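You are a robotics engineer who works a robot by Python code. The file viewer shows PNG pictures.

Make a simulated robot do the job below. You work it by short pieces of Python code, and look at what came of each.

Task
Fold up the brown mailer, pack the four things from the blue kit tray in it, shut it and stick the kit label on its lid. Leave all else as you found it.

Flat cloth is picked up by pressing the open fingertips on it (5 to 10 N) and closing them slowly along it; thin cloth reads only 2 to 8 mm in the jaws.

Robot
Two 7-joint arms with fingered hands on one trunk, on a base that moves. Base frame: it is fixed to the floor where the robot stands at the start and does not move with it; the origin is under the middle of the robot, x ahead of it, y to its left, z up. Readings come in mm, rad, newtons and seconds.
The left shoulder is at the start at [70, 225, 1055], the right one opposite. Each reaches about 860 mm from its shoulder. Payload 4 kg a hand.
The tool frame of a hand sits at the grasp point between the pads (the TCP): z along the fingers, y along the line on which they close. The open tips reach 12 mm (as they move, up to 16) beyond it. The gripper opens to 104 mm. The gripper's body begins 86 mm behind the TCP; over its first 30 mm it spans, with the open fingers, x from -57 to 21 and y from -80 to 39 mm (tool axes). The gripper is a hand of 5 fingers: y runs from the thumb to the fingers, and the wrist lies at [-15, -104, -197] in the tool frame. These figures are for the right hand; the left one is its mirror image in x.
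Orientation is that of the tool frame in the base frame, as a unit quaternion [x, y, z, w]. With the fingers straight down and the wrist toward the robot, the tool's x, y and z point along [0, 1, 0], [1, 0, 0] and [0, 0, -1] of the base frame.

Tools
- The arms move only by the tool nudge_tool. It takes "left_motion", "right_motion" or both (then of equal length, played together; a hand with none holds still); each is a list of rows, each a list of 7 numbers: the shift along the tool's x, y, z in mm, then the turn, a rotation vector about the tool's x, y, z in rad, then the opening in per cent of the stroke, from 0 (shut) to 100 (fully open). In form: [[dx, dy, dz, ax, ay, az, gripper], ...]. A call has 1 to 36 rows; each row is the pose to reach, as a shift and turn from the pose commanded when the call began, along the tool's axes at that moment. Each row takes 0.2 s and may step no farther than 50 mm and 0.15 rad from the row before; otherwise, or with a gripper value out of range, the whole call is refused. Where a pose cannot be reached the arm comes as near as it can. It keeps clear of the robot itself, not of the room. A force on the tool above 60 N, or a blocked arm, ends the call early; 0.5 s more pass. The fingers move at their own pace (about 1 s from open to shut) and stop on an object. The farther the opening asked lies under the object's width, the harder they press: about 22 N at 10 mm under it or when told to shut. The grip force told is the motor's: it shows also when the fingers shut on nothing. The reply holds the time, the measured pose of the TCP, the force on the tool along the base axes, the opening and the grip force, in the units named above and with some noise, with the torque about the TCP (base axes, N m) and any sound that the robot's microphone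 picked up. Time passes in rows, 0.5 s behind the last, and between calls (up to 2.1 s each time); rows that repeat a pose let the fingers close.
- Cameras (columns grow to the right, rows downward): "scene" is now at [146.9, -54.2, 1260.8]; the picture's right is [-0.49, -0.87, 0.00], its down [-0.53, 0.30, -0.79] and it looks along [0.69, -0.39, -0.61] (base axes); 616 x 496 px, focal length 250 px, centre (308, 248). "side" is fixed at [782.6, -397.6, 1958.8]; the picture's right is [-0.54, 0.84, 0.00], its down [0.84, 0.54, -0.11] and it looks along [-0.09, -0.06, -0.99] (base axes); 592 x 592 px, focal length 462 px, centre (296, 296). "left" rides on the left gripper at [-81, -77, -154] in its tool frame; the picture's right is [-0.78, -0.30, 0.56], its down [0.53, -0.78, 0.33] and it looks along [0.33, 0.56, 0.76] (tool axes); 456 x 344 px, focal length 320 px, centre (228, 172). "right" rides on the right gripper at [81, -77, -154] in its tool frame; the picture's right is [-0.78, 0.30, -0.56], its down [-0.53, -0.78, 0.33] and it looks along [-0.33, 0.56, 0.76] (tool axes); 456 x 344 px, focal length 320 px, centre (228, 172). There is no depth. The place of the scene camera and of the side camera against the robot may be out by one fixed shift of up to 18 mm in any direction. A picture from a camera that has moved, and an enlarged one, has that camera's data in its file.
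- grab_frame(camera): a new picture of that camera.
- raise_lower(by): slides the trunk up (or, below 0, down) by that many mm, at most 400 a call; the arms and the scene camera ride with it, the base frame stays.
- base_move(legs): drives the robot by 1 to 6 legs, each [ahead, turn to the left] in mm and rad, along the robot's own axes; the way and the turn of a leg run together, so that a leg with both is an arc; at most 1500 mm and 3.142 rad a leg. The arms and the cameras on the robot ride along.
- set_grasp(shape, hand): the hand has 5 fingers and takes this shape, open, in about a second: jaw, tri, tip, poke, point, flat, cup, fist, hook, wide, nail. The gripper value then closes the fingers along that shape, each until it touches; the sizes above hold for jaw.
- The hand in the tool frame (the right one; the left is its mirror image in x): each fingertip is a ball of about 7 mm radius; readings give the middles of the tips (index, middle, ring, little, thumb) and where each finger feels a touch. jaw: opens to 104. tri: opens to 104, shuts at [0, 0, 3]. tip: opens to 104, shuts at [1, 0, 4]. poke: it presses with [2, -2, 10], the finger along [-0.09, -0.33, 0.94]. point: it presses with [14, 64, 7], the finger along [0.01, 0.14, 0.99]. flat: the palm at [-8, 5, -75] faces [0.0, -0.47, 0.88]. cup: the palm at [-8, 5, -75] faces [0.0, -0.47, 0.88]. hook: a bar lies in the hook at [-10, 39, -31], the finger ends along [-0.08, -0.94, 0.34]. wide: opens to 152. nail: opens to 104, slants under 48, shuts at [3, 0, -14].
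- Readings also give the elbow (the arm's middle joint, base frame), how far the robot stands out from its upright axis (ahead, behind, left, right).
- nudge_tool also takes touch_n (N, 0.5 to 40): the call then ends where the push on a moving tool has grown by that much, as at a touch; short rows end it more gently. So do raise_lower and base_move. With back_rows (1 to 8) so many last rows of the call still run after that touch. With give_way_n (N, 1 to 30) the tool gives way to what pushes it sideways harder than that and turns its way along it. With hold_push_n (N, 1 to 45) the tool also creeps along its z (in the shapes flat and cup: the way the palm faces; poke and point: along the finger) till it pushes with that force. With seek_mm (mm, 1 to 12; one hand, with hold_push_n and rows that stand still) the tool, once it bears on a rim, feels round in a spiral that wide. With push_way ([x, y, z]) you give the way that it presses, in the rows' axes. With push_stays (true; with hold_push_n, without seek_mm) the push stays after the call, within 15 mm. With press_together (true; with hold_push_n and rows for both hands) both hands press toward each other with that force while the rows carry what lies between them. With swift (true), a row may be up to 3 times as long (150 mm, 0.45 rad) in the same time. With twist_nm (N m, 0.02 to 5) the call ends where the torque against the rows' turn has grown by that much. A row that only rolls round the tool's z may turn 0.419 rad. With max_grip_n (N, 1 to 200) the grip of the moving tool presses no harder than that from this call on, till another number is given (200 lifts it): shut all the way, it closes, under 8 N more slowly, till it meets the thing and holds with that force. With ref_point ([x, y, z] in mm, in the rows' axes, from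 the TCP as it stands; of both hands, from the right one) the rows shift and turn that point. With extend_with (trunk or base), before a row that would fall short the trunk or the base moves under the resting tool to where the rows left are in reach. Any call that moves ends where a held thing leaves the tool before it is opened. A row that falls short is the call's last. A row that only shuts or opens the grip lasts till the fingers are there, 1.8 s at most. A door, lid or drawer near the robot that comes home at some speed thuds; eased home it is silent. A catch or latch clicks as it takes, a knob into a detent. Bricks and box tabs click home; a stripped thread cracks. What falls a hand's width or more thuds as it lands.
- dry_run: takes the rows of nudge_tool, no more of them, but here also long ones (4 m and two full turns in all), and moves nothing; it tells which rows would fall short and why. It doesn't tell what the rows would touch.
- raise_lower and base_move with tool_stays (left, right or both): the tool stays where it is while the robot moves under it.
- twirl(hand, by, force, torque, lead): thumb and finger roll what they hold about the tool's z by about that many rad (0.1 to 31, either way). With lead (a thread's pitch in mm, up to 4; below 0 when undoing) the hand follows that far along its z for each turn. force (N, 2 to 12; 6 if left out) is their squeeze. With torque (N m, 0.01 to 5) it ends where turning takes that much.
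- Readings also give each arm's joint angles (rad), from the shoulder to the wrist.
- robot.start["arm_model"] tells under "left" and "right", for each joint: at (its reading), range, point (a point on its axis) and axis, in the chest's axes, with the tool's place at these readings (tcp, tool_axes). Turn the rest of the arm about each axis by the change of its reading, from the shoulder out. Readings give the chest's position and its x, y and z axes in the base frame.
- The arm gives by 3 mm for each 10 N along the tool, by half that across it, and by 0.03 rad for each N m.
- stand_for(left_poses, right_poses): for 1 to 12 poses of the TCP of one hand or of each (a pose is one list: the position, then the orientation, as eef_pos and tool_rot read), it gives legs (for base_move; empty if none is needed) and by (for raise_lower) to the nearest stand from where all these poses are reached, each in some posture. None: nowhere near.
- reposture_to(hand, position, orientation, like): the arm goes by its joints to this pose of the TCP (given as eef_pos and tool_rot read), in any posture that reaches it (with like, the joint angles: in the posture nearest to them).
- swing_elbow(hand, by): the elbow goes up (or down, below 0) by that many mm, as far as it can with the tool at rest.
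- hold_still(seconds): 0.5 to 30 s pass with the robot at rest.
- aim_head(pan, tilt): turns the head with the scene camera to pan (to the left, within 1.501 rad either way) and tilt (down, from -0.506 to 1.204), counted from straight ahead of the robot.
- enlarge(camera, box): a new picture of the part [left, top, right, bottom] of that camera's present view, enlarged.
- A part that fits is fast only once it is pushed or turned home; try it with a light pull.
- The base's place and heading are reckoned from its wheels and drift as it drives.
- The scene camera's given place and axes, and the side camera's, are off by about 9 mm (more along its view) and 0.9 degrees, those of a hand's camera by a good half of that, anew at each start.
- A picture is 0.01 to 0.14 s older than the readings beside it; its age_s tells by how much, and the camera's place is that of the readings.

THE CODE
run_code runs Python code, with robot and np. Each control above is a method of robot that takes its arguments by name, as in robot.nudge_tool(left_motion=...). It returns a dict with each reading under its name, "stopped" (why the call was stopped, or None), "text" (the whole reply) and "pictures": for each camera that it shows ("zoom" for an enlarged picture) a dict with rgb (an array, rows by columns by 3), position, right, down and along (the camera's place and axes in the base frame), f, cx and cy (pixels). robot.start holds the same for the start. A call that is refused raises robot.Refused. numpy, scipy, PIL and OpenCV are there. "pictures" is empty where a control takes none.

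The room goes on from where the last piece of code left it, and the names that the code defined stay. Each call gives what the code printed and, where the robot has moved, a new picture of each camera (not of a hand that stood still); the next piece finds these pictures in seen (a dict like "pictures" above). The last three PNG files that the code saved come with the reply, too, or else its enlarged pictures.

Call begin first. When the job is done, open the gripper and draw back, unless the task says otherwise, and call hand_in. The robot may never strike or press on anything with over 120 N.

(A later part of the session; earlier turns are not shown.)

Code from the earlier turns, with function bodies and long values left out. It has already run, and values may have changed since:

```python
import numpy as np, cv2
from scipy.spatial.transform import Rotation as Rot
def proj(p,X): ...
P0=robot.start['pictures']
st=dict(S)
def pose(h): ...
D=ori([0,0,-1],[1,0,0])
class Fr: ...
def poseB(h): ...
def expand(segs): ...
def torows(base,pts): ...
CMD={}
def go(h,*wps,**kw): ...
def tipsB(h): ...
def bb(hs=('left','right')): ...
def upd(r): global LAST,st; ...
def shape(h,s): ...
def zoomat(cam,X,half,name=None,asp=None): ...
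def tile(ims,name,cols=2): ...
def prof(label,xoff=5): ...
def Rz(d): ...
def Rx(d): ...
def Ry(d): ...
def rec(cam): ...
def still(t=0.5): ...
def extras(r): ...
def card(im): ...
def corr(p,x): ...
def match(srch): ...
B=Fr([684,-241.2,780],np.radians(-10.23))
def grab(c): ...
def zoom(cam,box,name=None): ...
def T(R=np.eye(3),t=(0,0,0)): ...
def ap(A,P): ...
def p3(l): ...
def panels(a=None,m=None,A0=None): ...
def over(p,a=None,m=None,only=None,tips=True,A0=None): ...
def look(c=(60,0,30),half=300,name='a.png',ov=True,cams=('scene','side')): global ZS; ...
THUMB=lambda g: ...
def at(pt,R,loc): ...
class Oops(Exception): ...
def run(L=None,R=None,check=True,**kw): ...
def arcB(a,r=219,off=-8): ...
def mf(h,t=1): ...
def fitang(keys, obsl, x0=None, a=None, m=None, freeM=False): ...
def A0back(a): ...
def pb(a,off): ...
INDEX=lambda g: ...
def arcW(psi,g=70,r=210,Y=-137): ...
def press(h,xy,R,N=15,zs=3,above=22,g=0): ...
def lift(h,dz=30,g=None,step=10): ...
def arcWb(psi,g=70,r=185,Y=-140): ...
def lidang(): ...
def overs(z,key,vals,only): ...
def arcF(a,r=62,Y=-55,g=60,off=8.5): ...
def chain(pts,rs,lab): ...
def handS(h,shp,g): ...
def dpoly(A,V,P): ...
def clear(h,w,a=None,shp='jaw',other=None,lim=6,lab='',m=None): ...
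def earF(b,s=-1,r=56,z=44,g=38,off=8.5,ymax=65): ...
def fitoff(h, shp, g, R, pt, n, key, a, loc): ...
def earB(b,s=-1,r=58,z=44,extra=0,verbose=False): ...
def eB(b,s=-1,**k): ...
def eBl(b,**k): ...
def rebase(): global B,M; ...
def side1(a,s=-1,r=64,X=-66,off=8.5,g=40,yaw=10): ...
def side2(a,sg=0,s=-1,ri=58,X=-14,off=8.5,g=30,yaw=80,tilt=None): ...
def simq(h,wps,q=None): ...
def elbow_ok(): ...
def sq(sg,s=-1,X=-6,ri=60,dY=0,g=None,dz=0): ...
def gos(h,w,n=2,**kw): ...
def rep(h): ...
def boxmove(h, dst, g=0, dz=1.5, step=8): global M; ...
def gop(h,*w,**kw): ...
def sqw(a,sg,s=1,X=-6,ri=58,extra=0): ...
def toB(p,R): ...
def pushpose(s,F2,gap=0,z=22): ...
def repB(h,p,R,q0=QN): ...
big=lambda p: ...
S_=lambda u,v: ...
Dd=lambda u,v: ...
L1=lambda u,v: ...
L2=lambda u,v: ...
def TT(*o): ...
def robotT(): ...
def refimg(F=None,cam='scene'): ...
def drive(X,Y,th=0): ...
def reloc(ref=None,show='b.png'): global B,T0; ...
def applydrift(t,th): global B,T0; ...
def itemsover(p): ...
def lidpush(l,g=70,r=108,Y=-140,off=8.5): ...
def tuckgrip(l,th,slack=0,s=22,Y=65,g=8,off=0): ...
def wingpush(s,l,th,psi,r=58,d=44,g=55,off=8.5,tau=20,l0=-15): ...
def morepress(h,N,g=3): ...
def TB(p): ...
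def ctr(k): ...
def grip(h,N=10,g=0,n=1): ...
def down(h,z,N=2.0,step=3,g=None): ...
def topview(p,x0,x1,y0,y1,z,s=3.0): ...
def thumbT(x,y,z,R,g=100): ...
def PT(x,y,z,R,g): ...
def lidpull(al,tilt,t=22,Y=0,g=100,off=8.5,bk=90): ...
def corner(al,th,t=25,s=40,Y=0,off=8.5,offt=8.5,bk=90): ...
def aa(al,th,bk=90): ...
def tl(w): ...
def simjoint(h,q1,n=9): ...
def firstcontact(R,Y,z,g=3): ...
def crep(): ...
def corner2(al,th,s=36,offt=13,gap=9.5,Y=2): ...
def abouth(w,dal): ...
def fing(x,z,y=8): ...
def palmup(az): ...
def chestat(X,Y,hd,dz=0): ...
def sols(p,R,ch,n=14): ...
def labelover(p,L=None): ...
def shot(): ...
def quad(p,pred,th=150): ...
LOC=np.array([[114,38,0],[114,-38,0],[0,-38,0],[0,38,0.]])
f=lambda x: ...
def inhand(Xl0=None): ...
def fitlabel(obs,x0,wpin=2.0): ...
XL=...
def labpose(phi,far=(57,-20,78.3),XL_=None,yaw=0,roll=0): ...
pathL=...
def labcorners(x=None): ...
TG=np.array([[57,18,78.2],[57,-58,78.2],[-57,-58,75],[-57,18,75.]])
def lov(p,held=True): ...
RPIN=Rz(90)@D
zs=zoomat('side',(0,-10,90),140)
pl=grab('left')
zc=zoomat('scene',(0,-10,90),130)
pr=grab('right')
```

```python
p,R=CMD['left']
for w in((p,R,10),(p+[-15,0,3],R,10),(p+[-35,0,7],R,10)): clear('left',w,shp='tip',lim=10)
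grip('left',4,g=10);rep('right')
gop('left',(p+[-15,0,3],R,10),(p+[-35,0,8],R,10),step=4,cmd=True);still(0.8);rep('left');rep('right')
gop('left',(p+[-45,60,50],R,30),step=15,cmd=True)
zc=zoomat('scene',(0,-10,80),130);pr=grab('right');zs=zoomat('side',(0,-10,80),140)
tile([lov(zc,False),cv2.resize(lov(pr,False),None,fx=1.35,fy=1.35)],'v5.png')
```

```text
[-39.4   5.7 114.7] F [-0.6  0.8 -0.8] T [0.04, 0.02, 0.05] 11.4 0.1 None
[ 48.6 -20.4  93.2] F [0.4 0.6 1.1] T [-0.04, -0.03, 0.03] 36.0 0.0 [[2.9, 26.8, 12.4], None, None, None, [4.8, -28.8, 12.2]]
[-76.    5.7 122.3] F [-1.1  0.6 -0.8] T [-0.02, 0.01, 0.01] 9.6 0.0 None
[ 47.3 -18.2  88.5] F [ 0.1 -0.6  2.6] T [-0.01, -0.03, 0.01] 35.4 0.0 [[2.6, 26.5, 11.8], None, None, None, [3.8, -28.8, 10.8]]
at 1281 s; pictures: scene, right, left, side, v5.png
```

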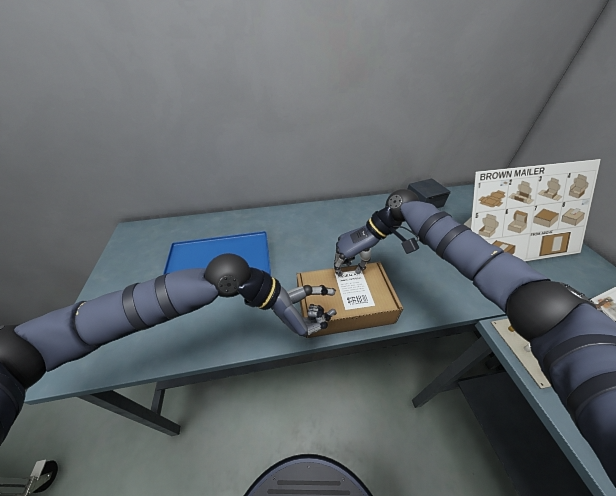

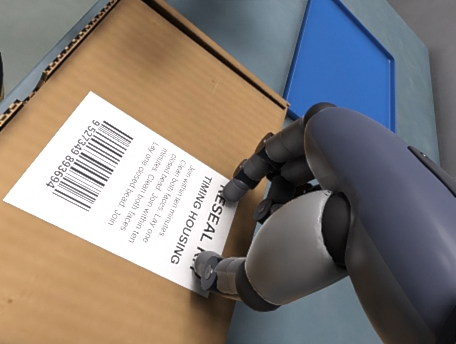

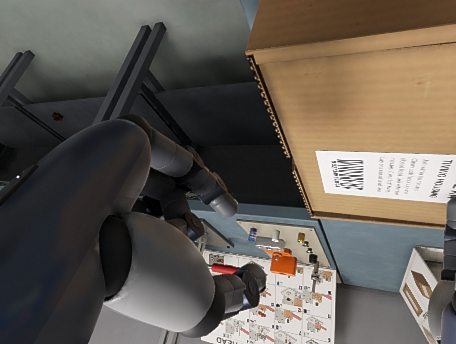

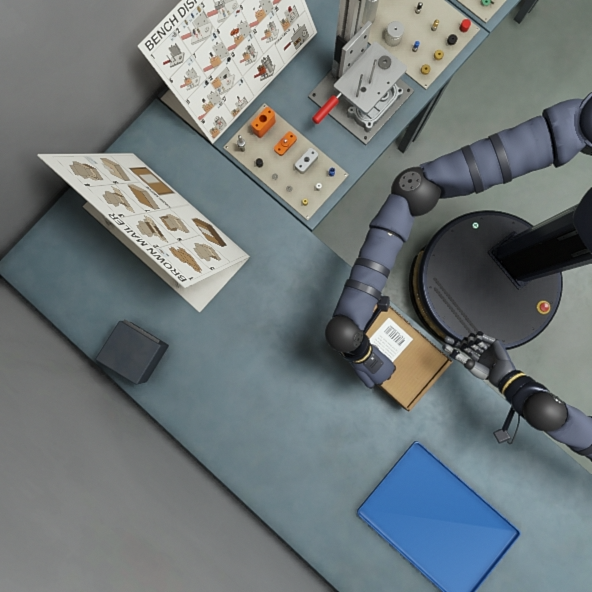

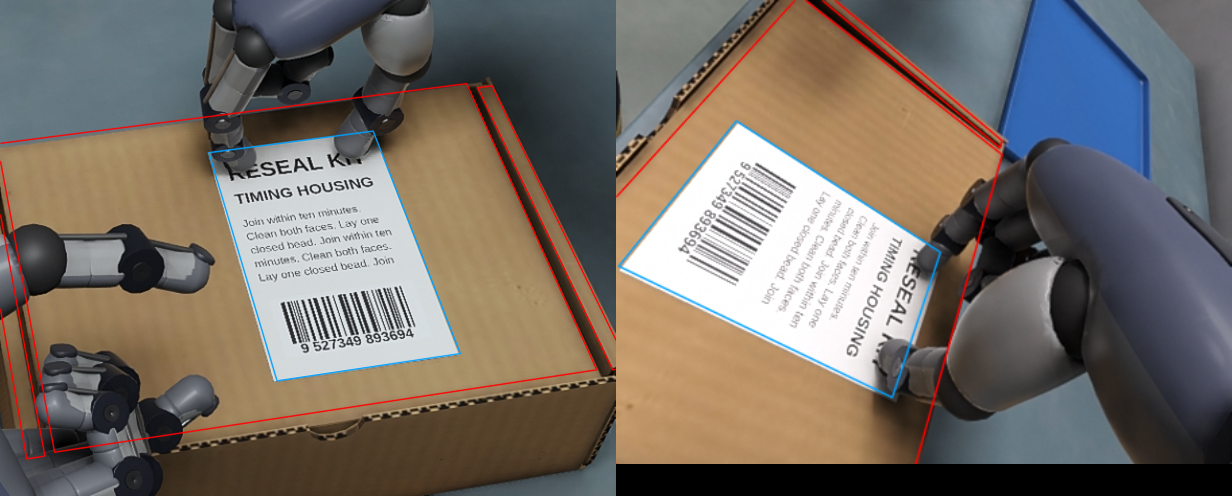

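```python
p,R=CMD['left']
gop('left',(p+[10,170,60],Rz(15)@R,60),step=25)
def dab(x,y,g,N=10,first=False):
    if not first:
        gop('right',(np.array([x,y,100.]),RPIN,g),step=10);still(0.5)
        go('right',(np.array([x,y,80.]),RPIN,g),touch_n=2,step=2,cmd=True)
    way=(poseB('right')[1].T@[0,0,-1]).tolist()
    r=upd(robot.nudge_tool(right_motion=[[0,0,0,0,0,0,g]]*9,hold_push_n=N,push_way=way));extras(r);CMD.pop('right',None);rep('right')
    p,R=poseB('right');gos('right',(np.array([p[0],p[1],100.]),RPIN,g),n=1,step=6)
dab(47,-20,34,first=True)
for x in(23,0,-23,-46): dab(x,-19.5,38)
zc=zoomat('scene',(0,-10,80),130);pr=grab('right')
tile([lov(zc,False),cv2.resize(lov(pr,False),None,fx=1.35,fy=1.35)],'v6.png')
```

```text
[ 46.9 -18.   88.4] F [-2.  -0.2 10.3] T [0.26, 0.03, 0.03] 33.8 0.1 [[3.2, 26.0, 12.7], None, None, None, [4.4, -29.0, 11.6]]
  >> stopped in row 8 (right hand): the force on the tool changed by as much as was asked; the commanded pose now lies on the row's line, as far along as the tool got
[ 24.2 -20.1  88.8] F [ 1.  -2.3 10.5] T [0.0, 0.05, -0.04] 38.8 0.1 [[3.2, 28.0, 12.4], None, None, None, [4.3, -30.6, 12.4]]
  >> stopped in row 8 (right hand): the force on the tool changed by as much as was asked; the commanded pose now lies on the row's line, as far along as the tool got
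[ -0.3 -19.2  86.5] F [-0.  -1.5  8.7] T [0.02, 0.02, -0.04] 36.0 2.1 [[3.9, 21.3, 11.7], None, None, None, [3.8, -25.1, 11.3]]
  >> stopped in row 9 (right hand): the force on the tool changed by as much as was asked; the commanded pose now lies on the row's line, as far along as the tool got
[-24.6 -19.   87.3] F [-1.  -1.6  9.1] T [0.15, 0.06, 0.09] 39.1 0.1 [[2.5, 27.9, 12.2], None, None, None, [3.7, -30.9, 12.3]]
  >> stopped in row 8 (right hand): the force on the tool changed by as much as was asked; the commanded pose now lies on the row's line, as far along as the tool got
[-45.1 -20.7  86.1] F [-3.1 -1.1  9.4] T [0.03, 0.07, 0.01] 40.2 0.1 [[3.1, 29.1, 11.9], None, None, None, [4.2, -30.3, 11.5]]
at 1314 s; pictures: scene, right, left, side, v6.png
```

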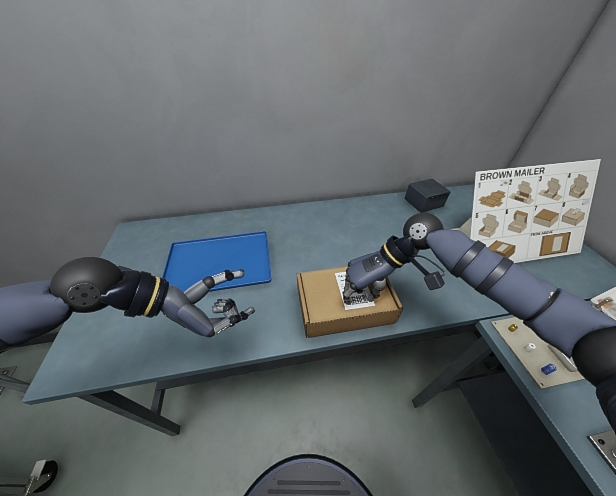

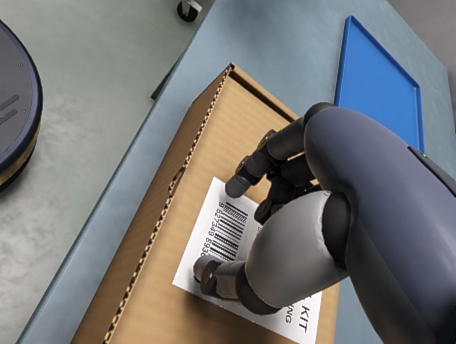

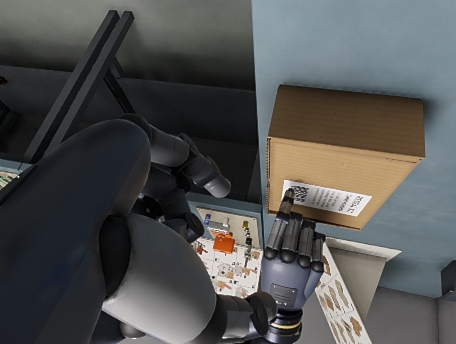

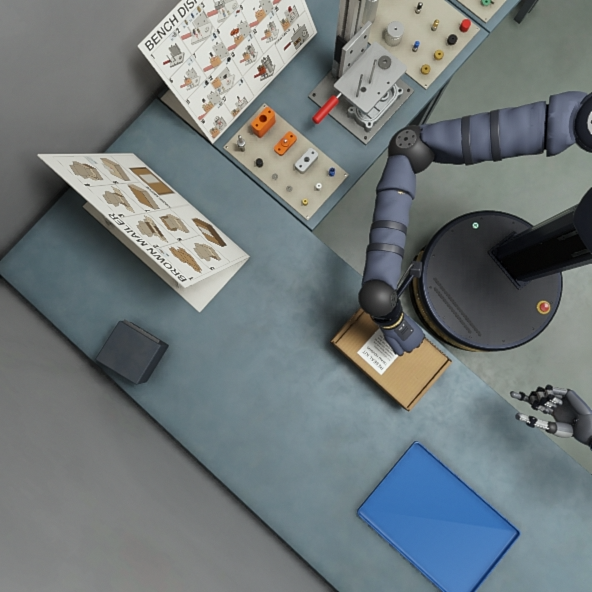

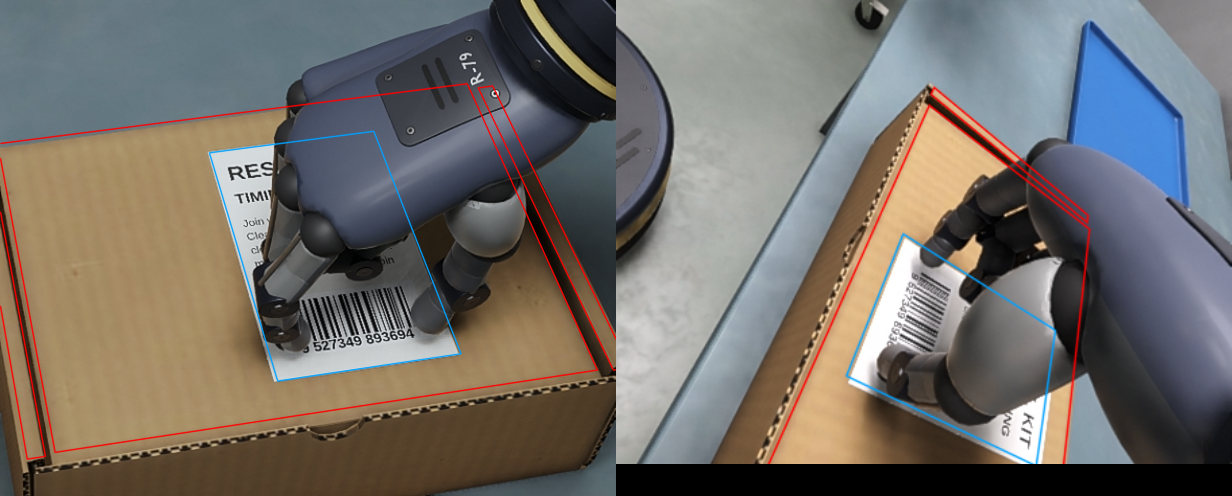

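```python
for x,N in((-42,13),(-20,13),(0,17),(21,13),(42,13)): dab(x,-19.5,8,N=N)
gop('right',(np.array([40,-30,150.]),RPIN,50),(np.array([-10,-200,220.]),Rz(60)@Ry(-5)@D,100),step=25)
still(2)
zc=zoomat('scene',(0,0,60),165);zs=zoomat('side',(0,0,70),170)
tile([zc['rgb'],zs['rgb']],'v7.png')
zl=zoomat('left',(0,0,50),150);pr=grab('right')
tile([cv2.resize(zl['rgb'],None,fx=1.35,fy=1.35),cv2.resize(pr['rgb'],None,fx=1.35,fy=1.35)],'v7b.png')
```

```text
>> stopped in row 9 (right hand): the force on the tool changed by as much as was asked; the commanded pose now lies on the row's line, as far along as the tool got
[-41.5 -18.5  86.4] F [-1.2 -0.6 11.2] T [0.05, 0.04, 0.06] 12.3 3.9 [[4.2, 11.9, 11.1], None, None, None, [3.1, -14.0, 12.5]]
  >> stopped in row 3 (right hand): the held thing left the tool; the commanded pose is now the measured one
  >> stopped in row 8 (right hand): the force on the tool changed by as much as was asked; the commanded pose now lies on the row's line, as far along as the tool got
[-20.5 -17.9  87.2] F [-1.  -1.3 14.5] T [-0.14, 0.07, 0.04] 5.3 0.1 [[4.1, 12.5, 13.3], None, None, None, [2.9, -14.2, 12.6]]
  >> stopped in row 8 (right hand): the force on the tool changed by as much as was asked; the commanded pose now lies on the row's line, as far along as the tool got
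[  0.7 -18.2  88.3] F [-0.6 -0.6 16.5] T [-0.03, 0.08, 0.01] 8.2 0.1 [[3.4, 12.0, 12.3], None, None, None, [3.6, -15.2, 12.4]]
  >> stopped in row 8 (right hand): the force on the tool changed by as much as was asked; the commanded pose now lies on the row's line, as far along as the tool got
[ 22.4 -19.5  88.7] F [ 0.1 -1.4 12. ] T [0.02, 0.03, 0.04] 10.0 0.1 [[3.9, 13.1, 11.7], None, None, None, [3.6, -15.0, 11.8]]
  >> stopped in row 8 (right hand): the force on the tool changed by as much as was asked; the commanded pose now lies on the row's line, as far along as the tool got
[ 41.5 -20.3  89.2] F [-0.2  0.4 13.2] T [-0.03, 0.05, 0.03] 8.3 0.0 [[3.8, 12.3, 12.7], None, None, None, [3.1, -14.5, 11.9]]
at 1355 s; pictures: scene, right, side, v7.png, v7b.png
```

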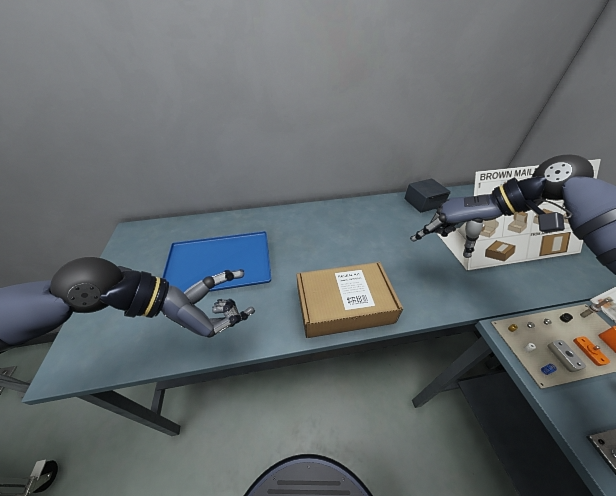

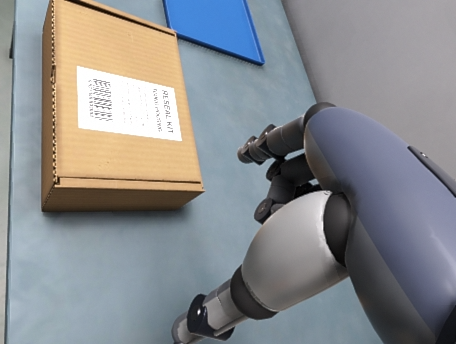

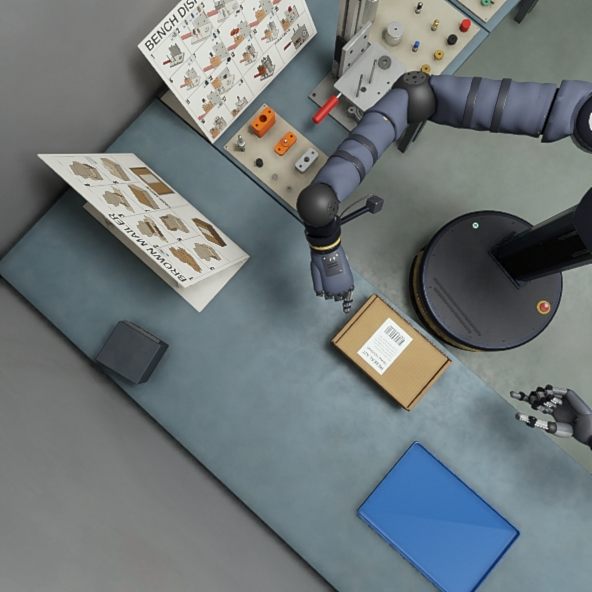

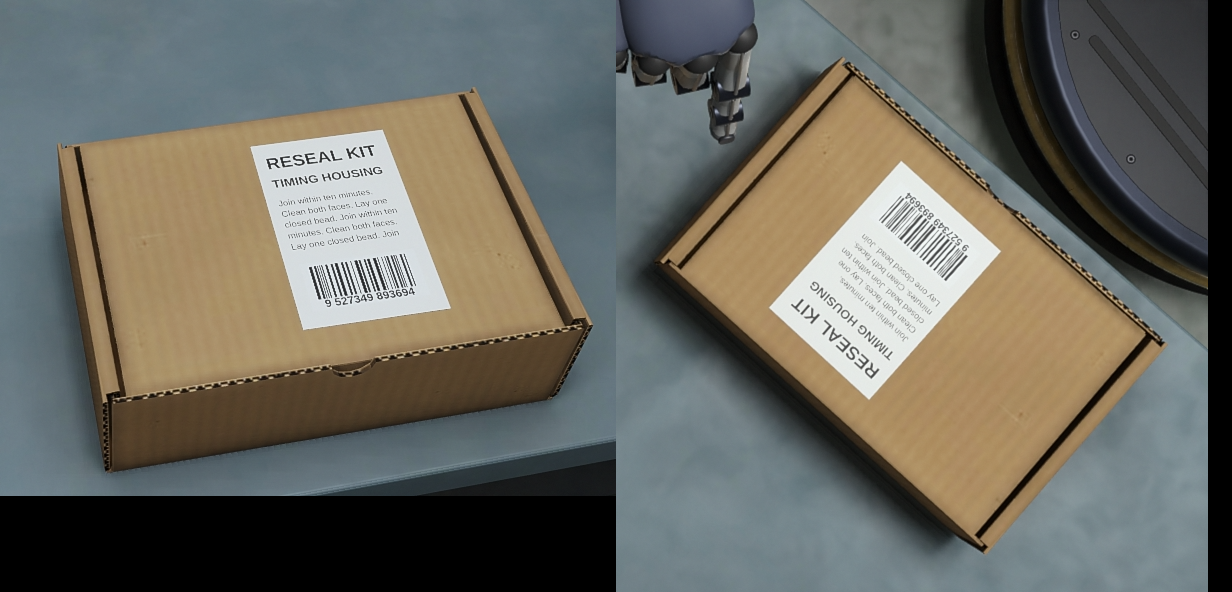

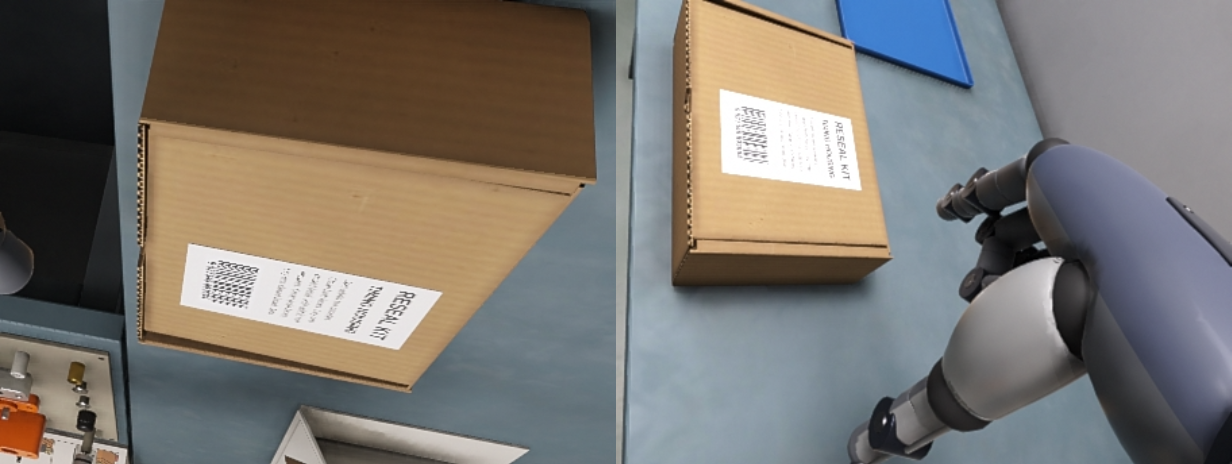

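```python
p,R=poseB('left');gop('left',(p+[20,40,60],R,100),step=25)
p,R=poseB('right');gop('right',(p+[-20,-20,70],R,100),step=25)
still(15);bb()
zs2=zoomat('side',(0,0,70),170)
print('change on the mailer over 15 s:',np.abs(cv2.GaussianBlur(zs2['rgb'],(0,0),2).astype(int)-cv2.GaussianBlur(zs['rgb'],(0,0),2))[170:420,150:400].mean())
Hm=cv2.getPerspectiveTransform(np.float32([[370,553],[38,262],[224,57],[550,342]]),np.float32([[79.5,122.8],[79.5,-122.8],[-79.5,-122.8],[-79.5,122.8]]))
lab=cv2.perspectiveTransform(np.float32([[[253,400],[154,307],[285,161],[384,251]]]),Hm)[0];print(lab,'label centre',lab.mean(0))
sd=grab('side');tile([P0['side']['rgb'],sd['rgb'],cv2.addWeighted(P0['side']['rgb'],.5,sd['rgb'],.5,0),zs2['rgb']],'w1.png')
```

```text
left pB [-55.  276.  284.3] FB [-0.5  0.   0.4] open 92.8 g 0.0 q [0.91, 1.35, -0.91, 2.22, -1.18, 0.93, 0.05] elb [514.1, 522.7, 1166.2]
right pB [ -31.7 -218.5  291.3] FB [-0.3  0.4  0.8] open 97.0 g 0.1 q [1.11, 1.02, -0.72, 1.47, 1.83, -1.49, -0.83] elb [262.5, -494.0, 1144.8]
change on the mailer over 15 s: 0.26232533333333335
[[ 58.1  17.9]
 [ 55.4 -57.9]
 [-57.2 -57.6]
 [-55.7  18.1]] label centre [  0.1 -19.9]
at 1376 s; pictures: scene, right, left, side, w1.png
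```

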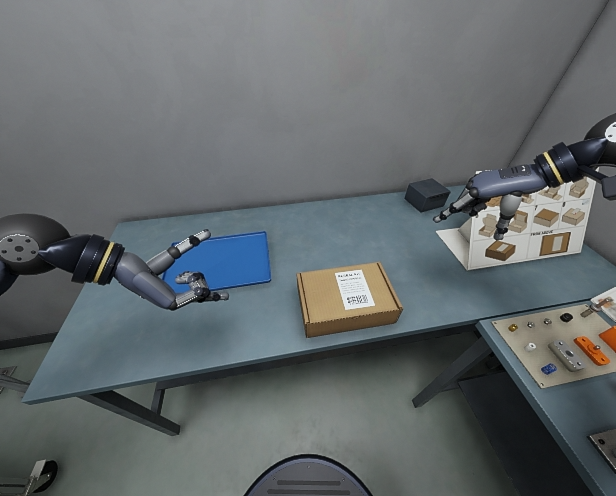

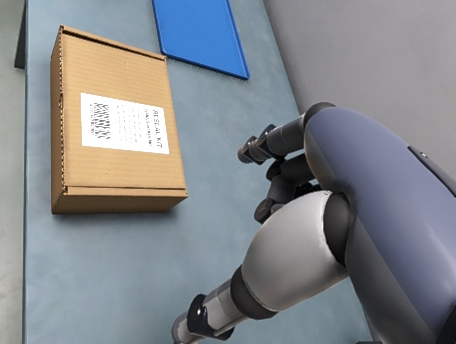

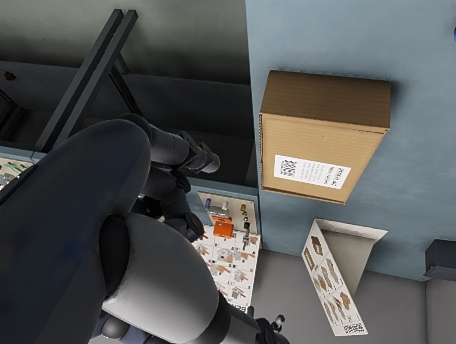

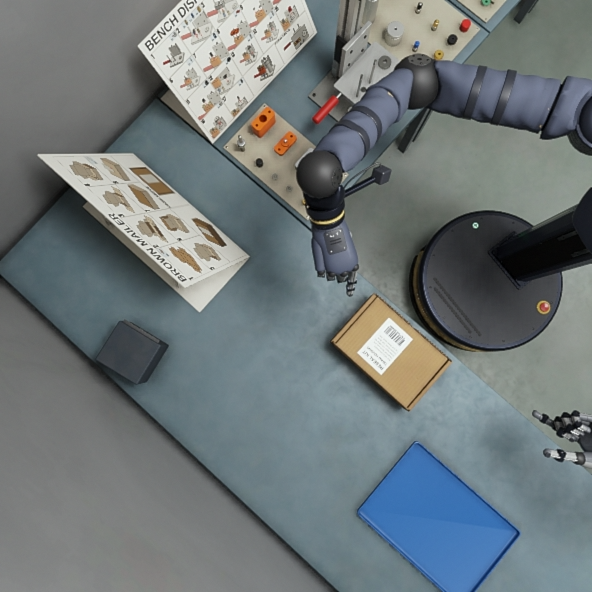

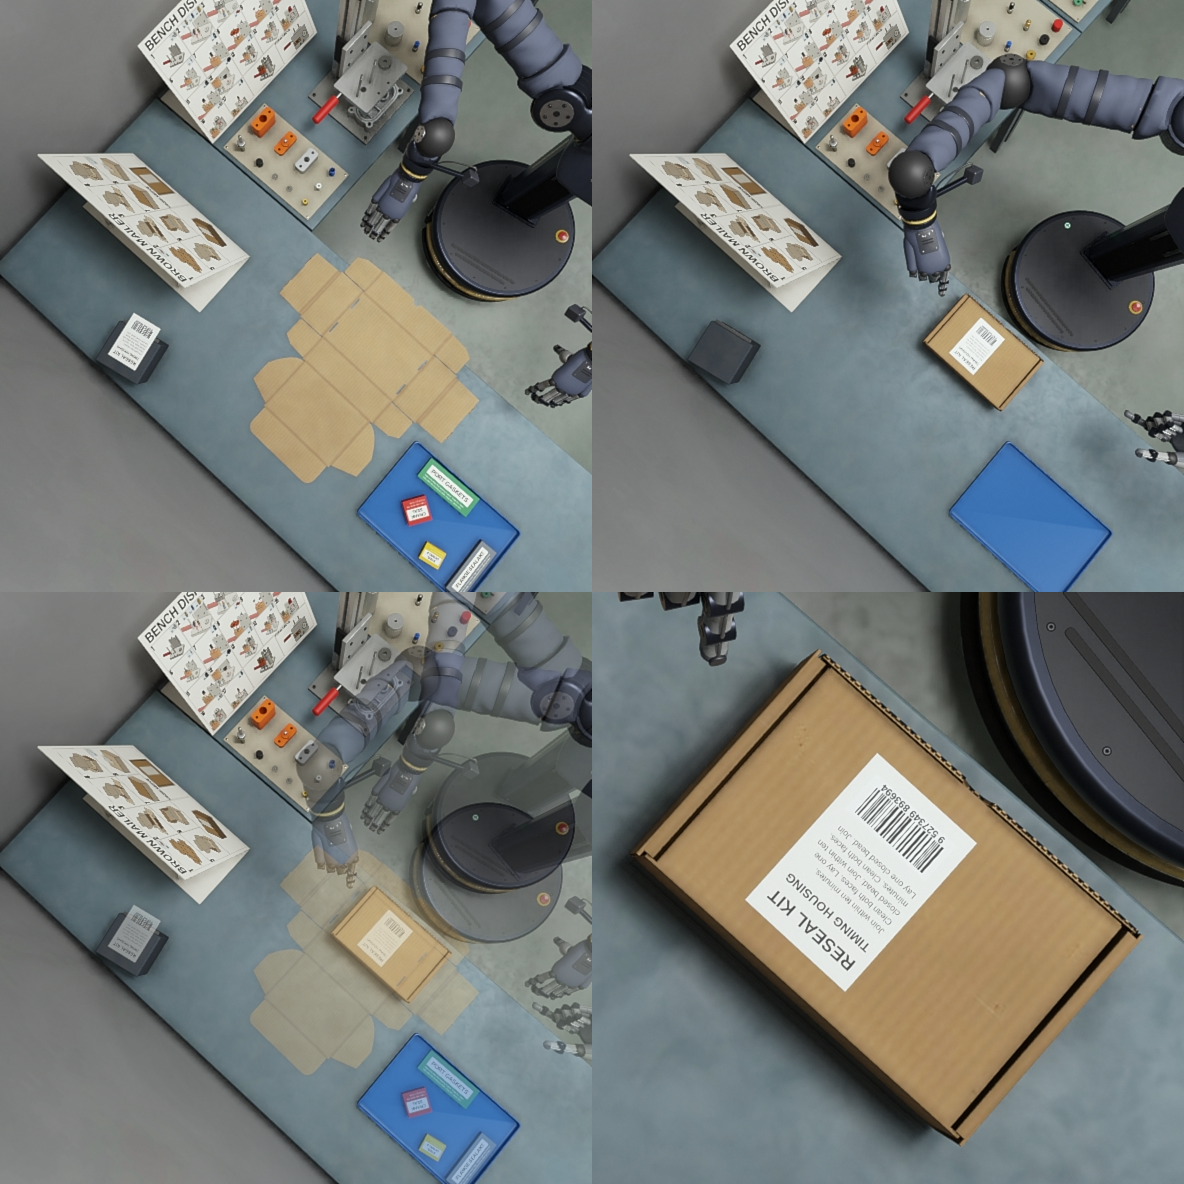

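Request:
hand_in()

```text
Handed in.
```

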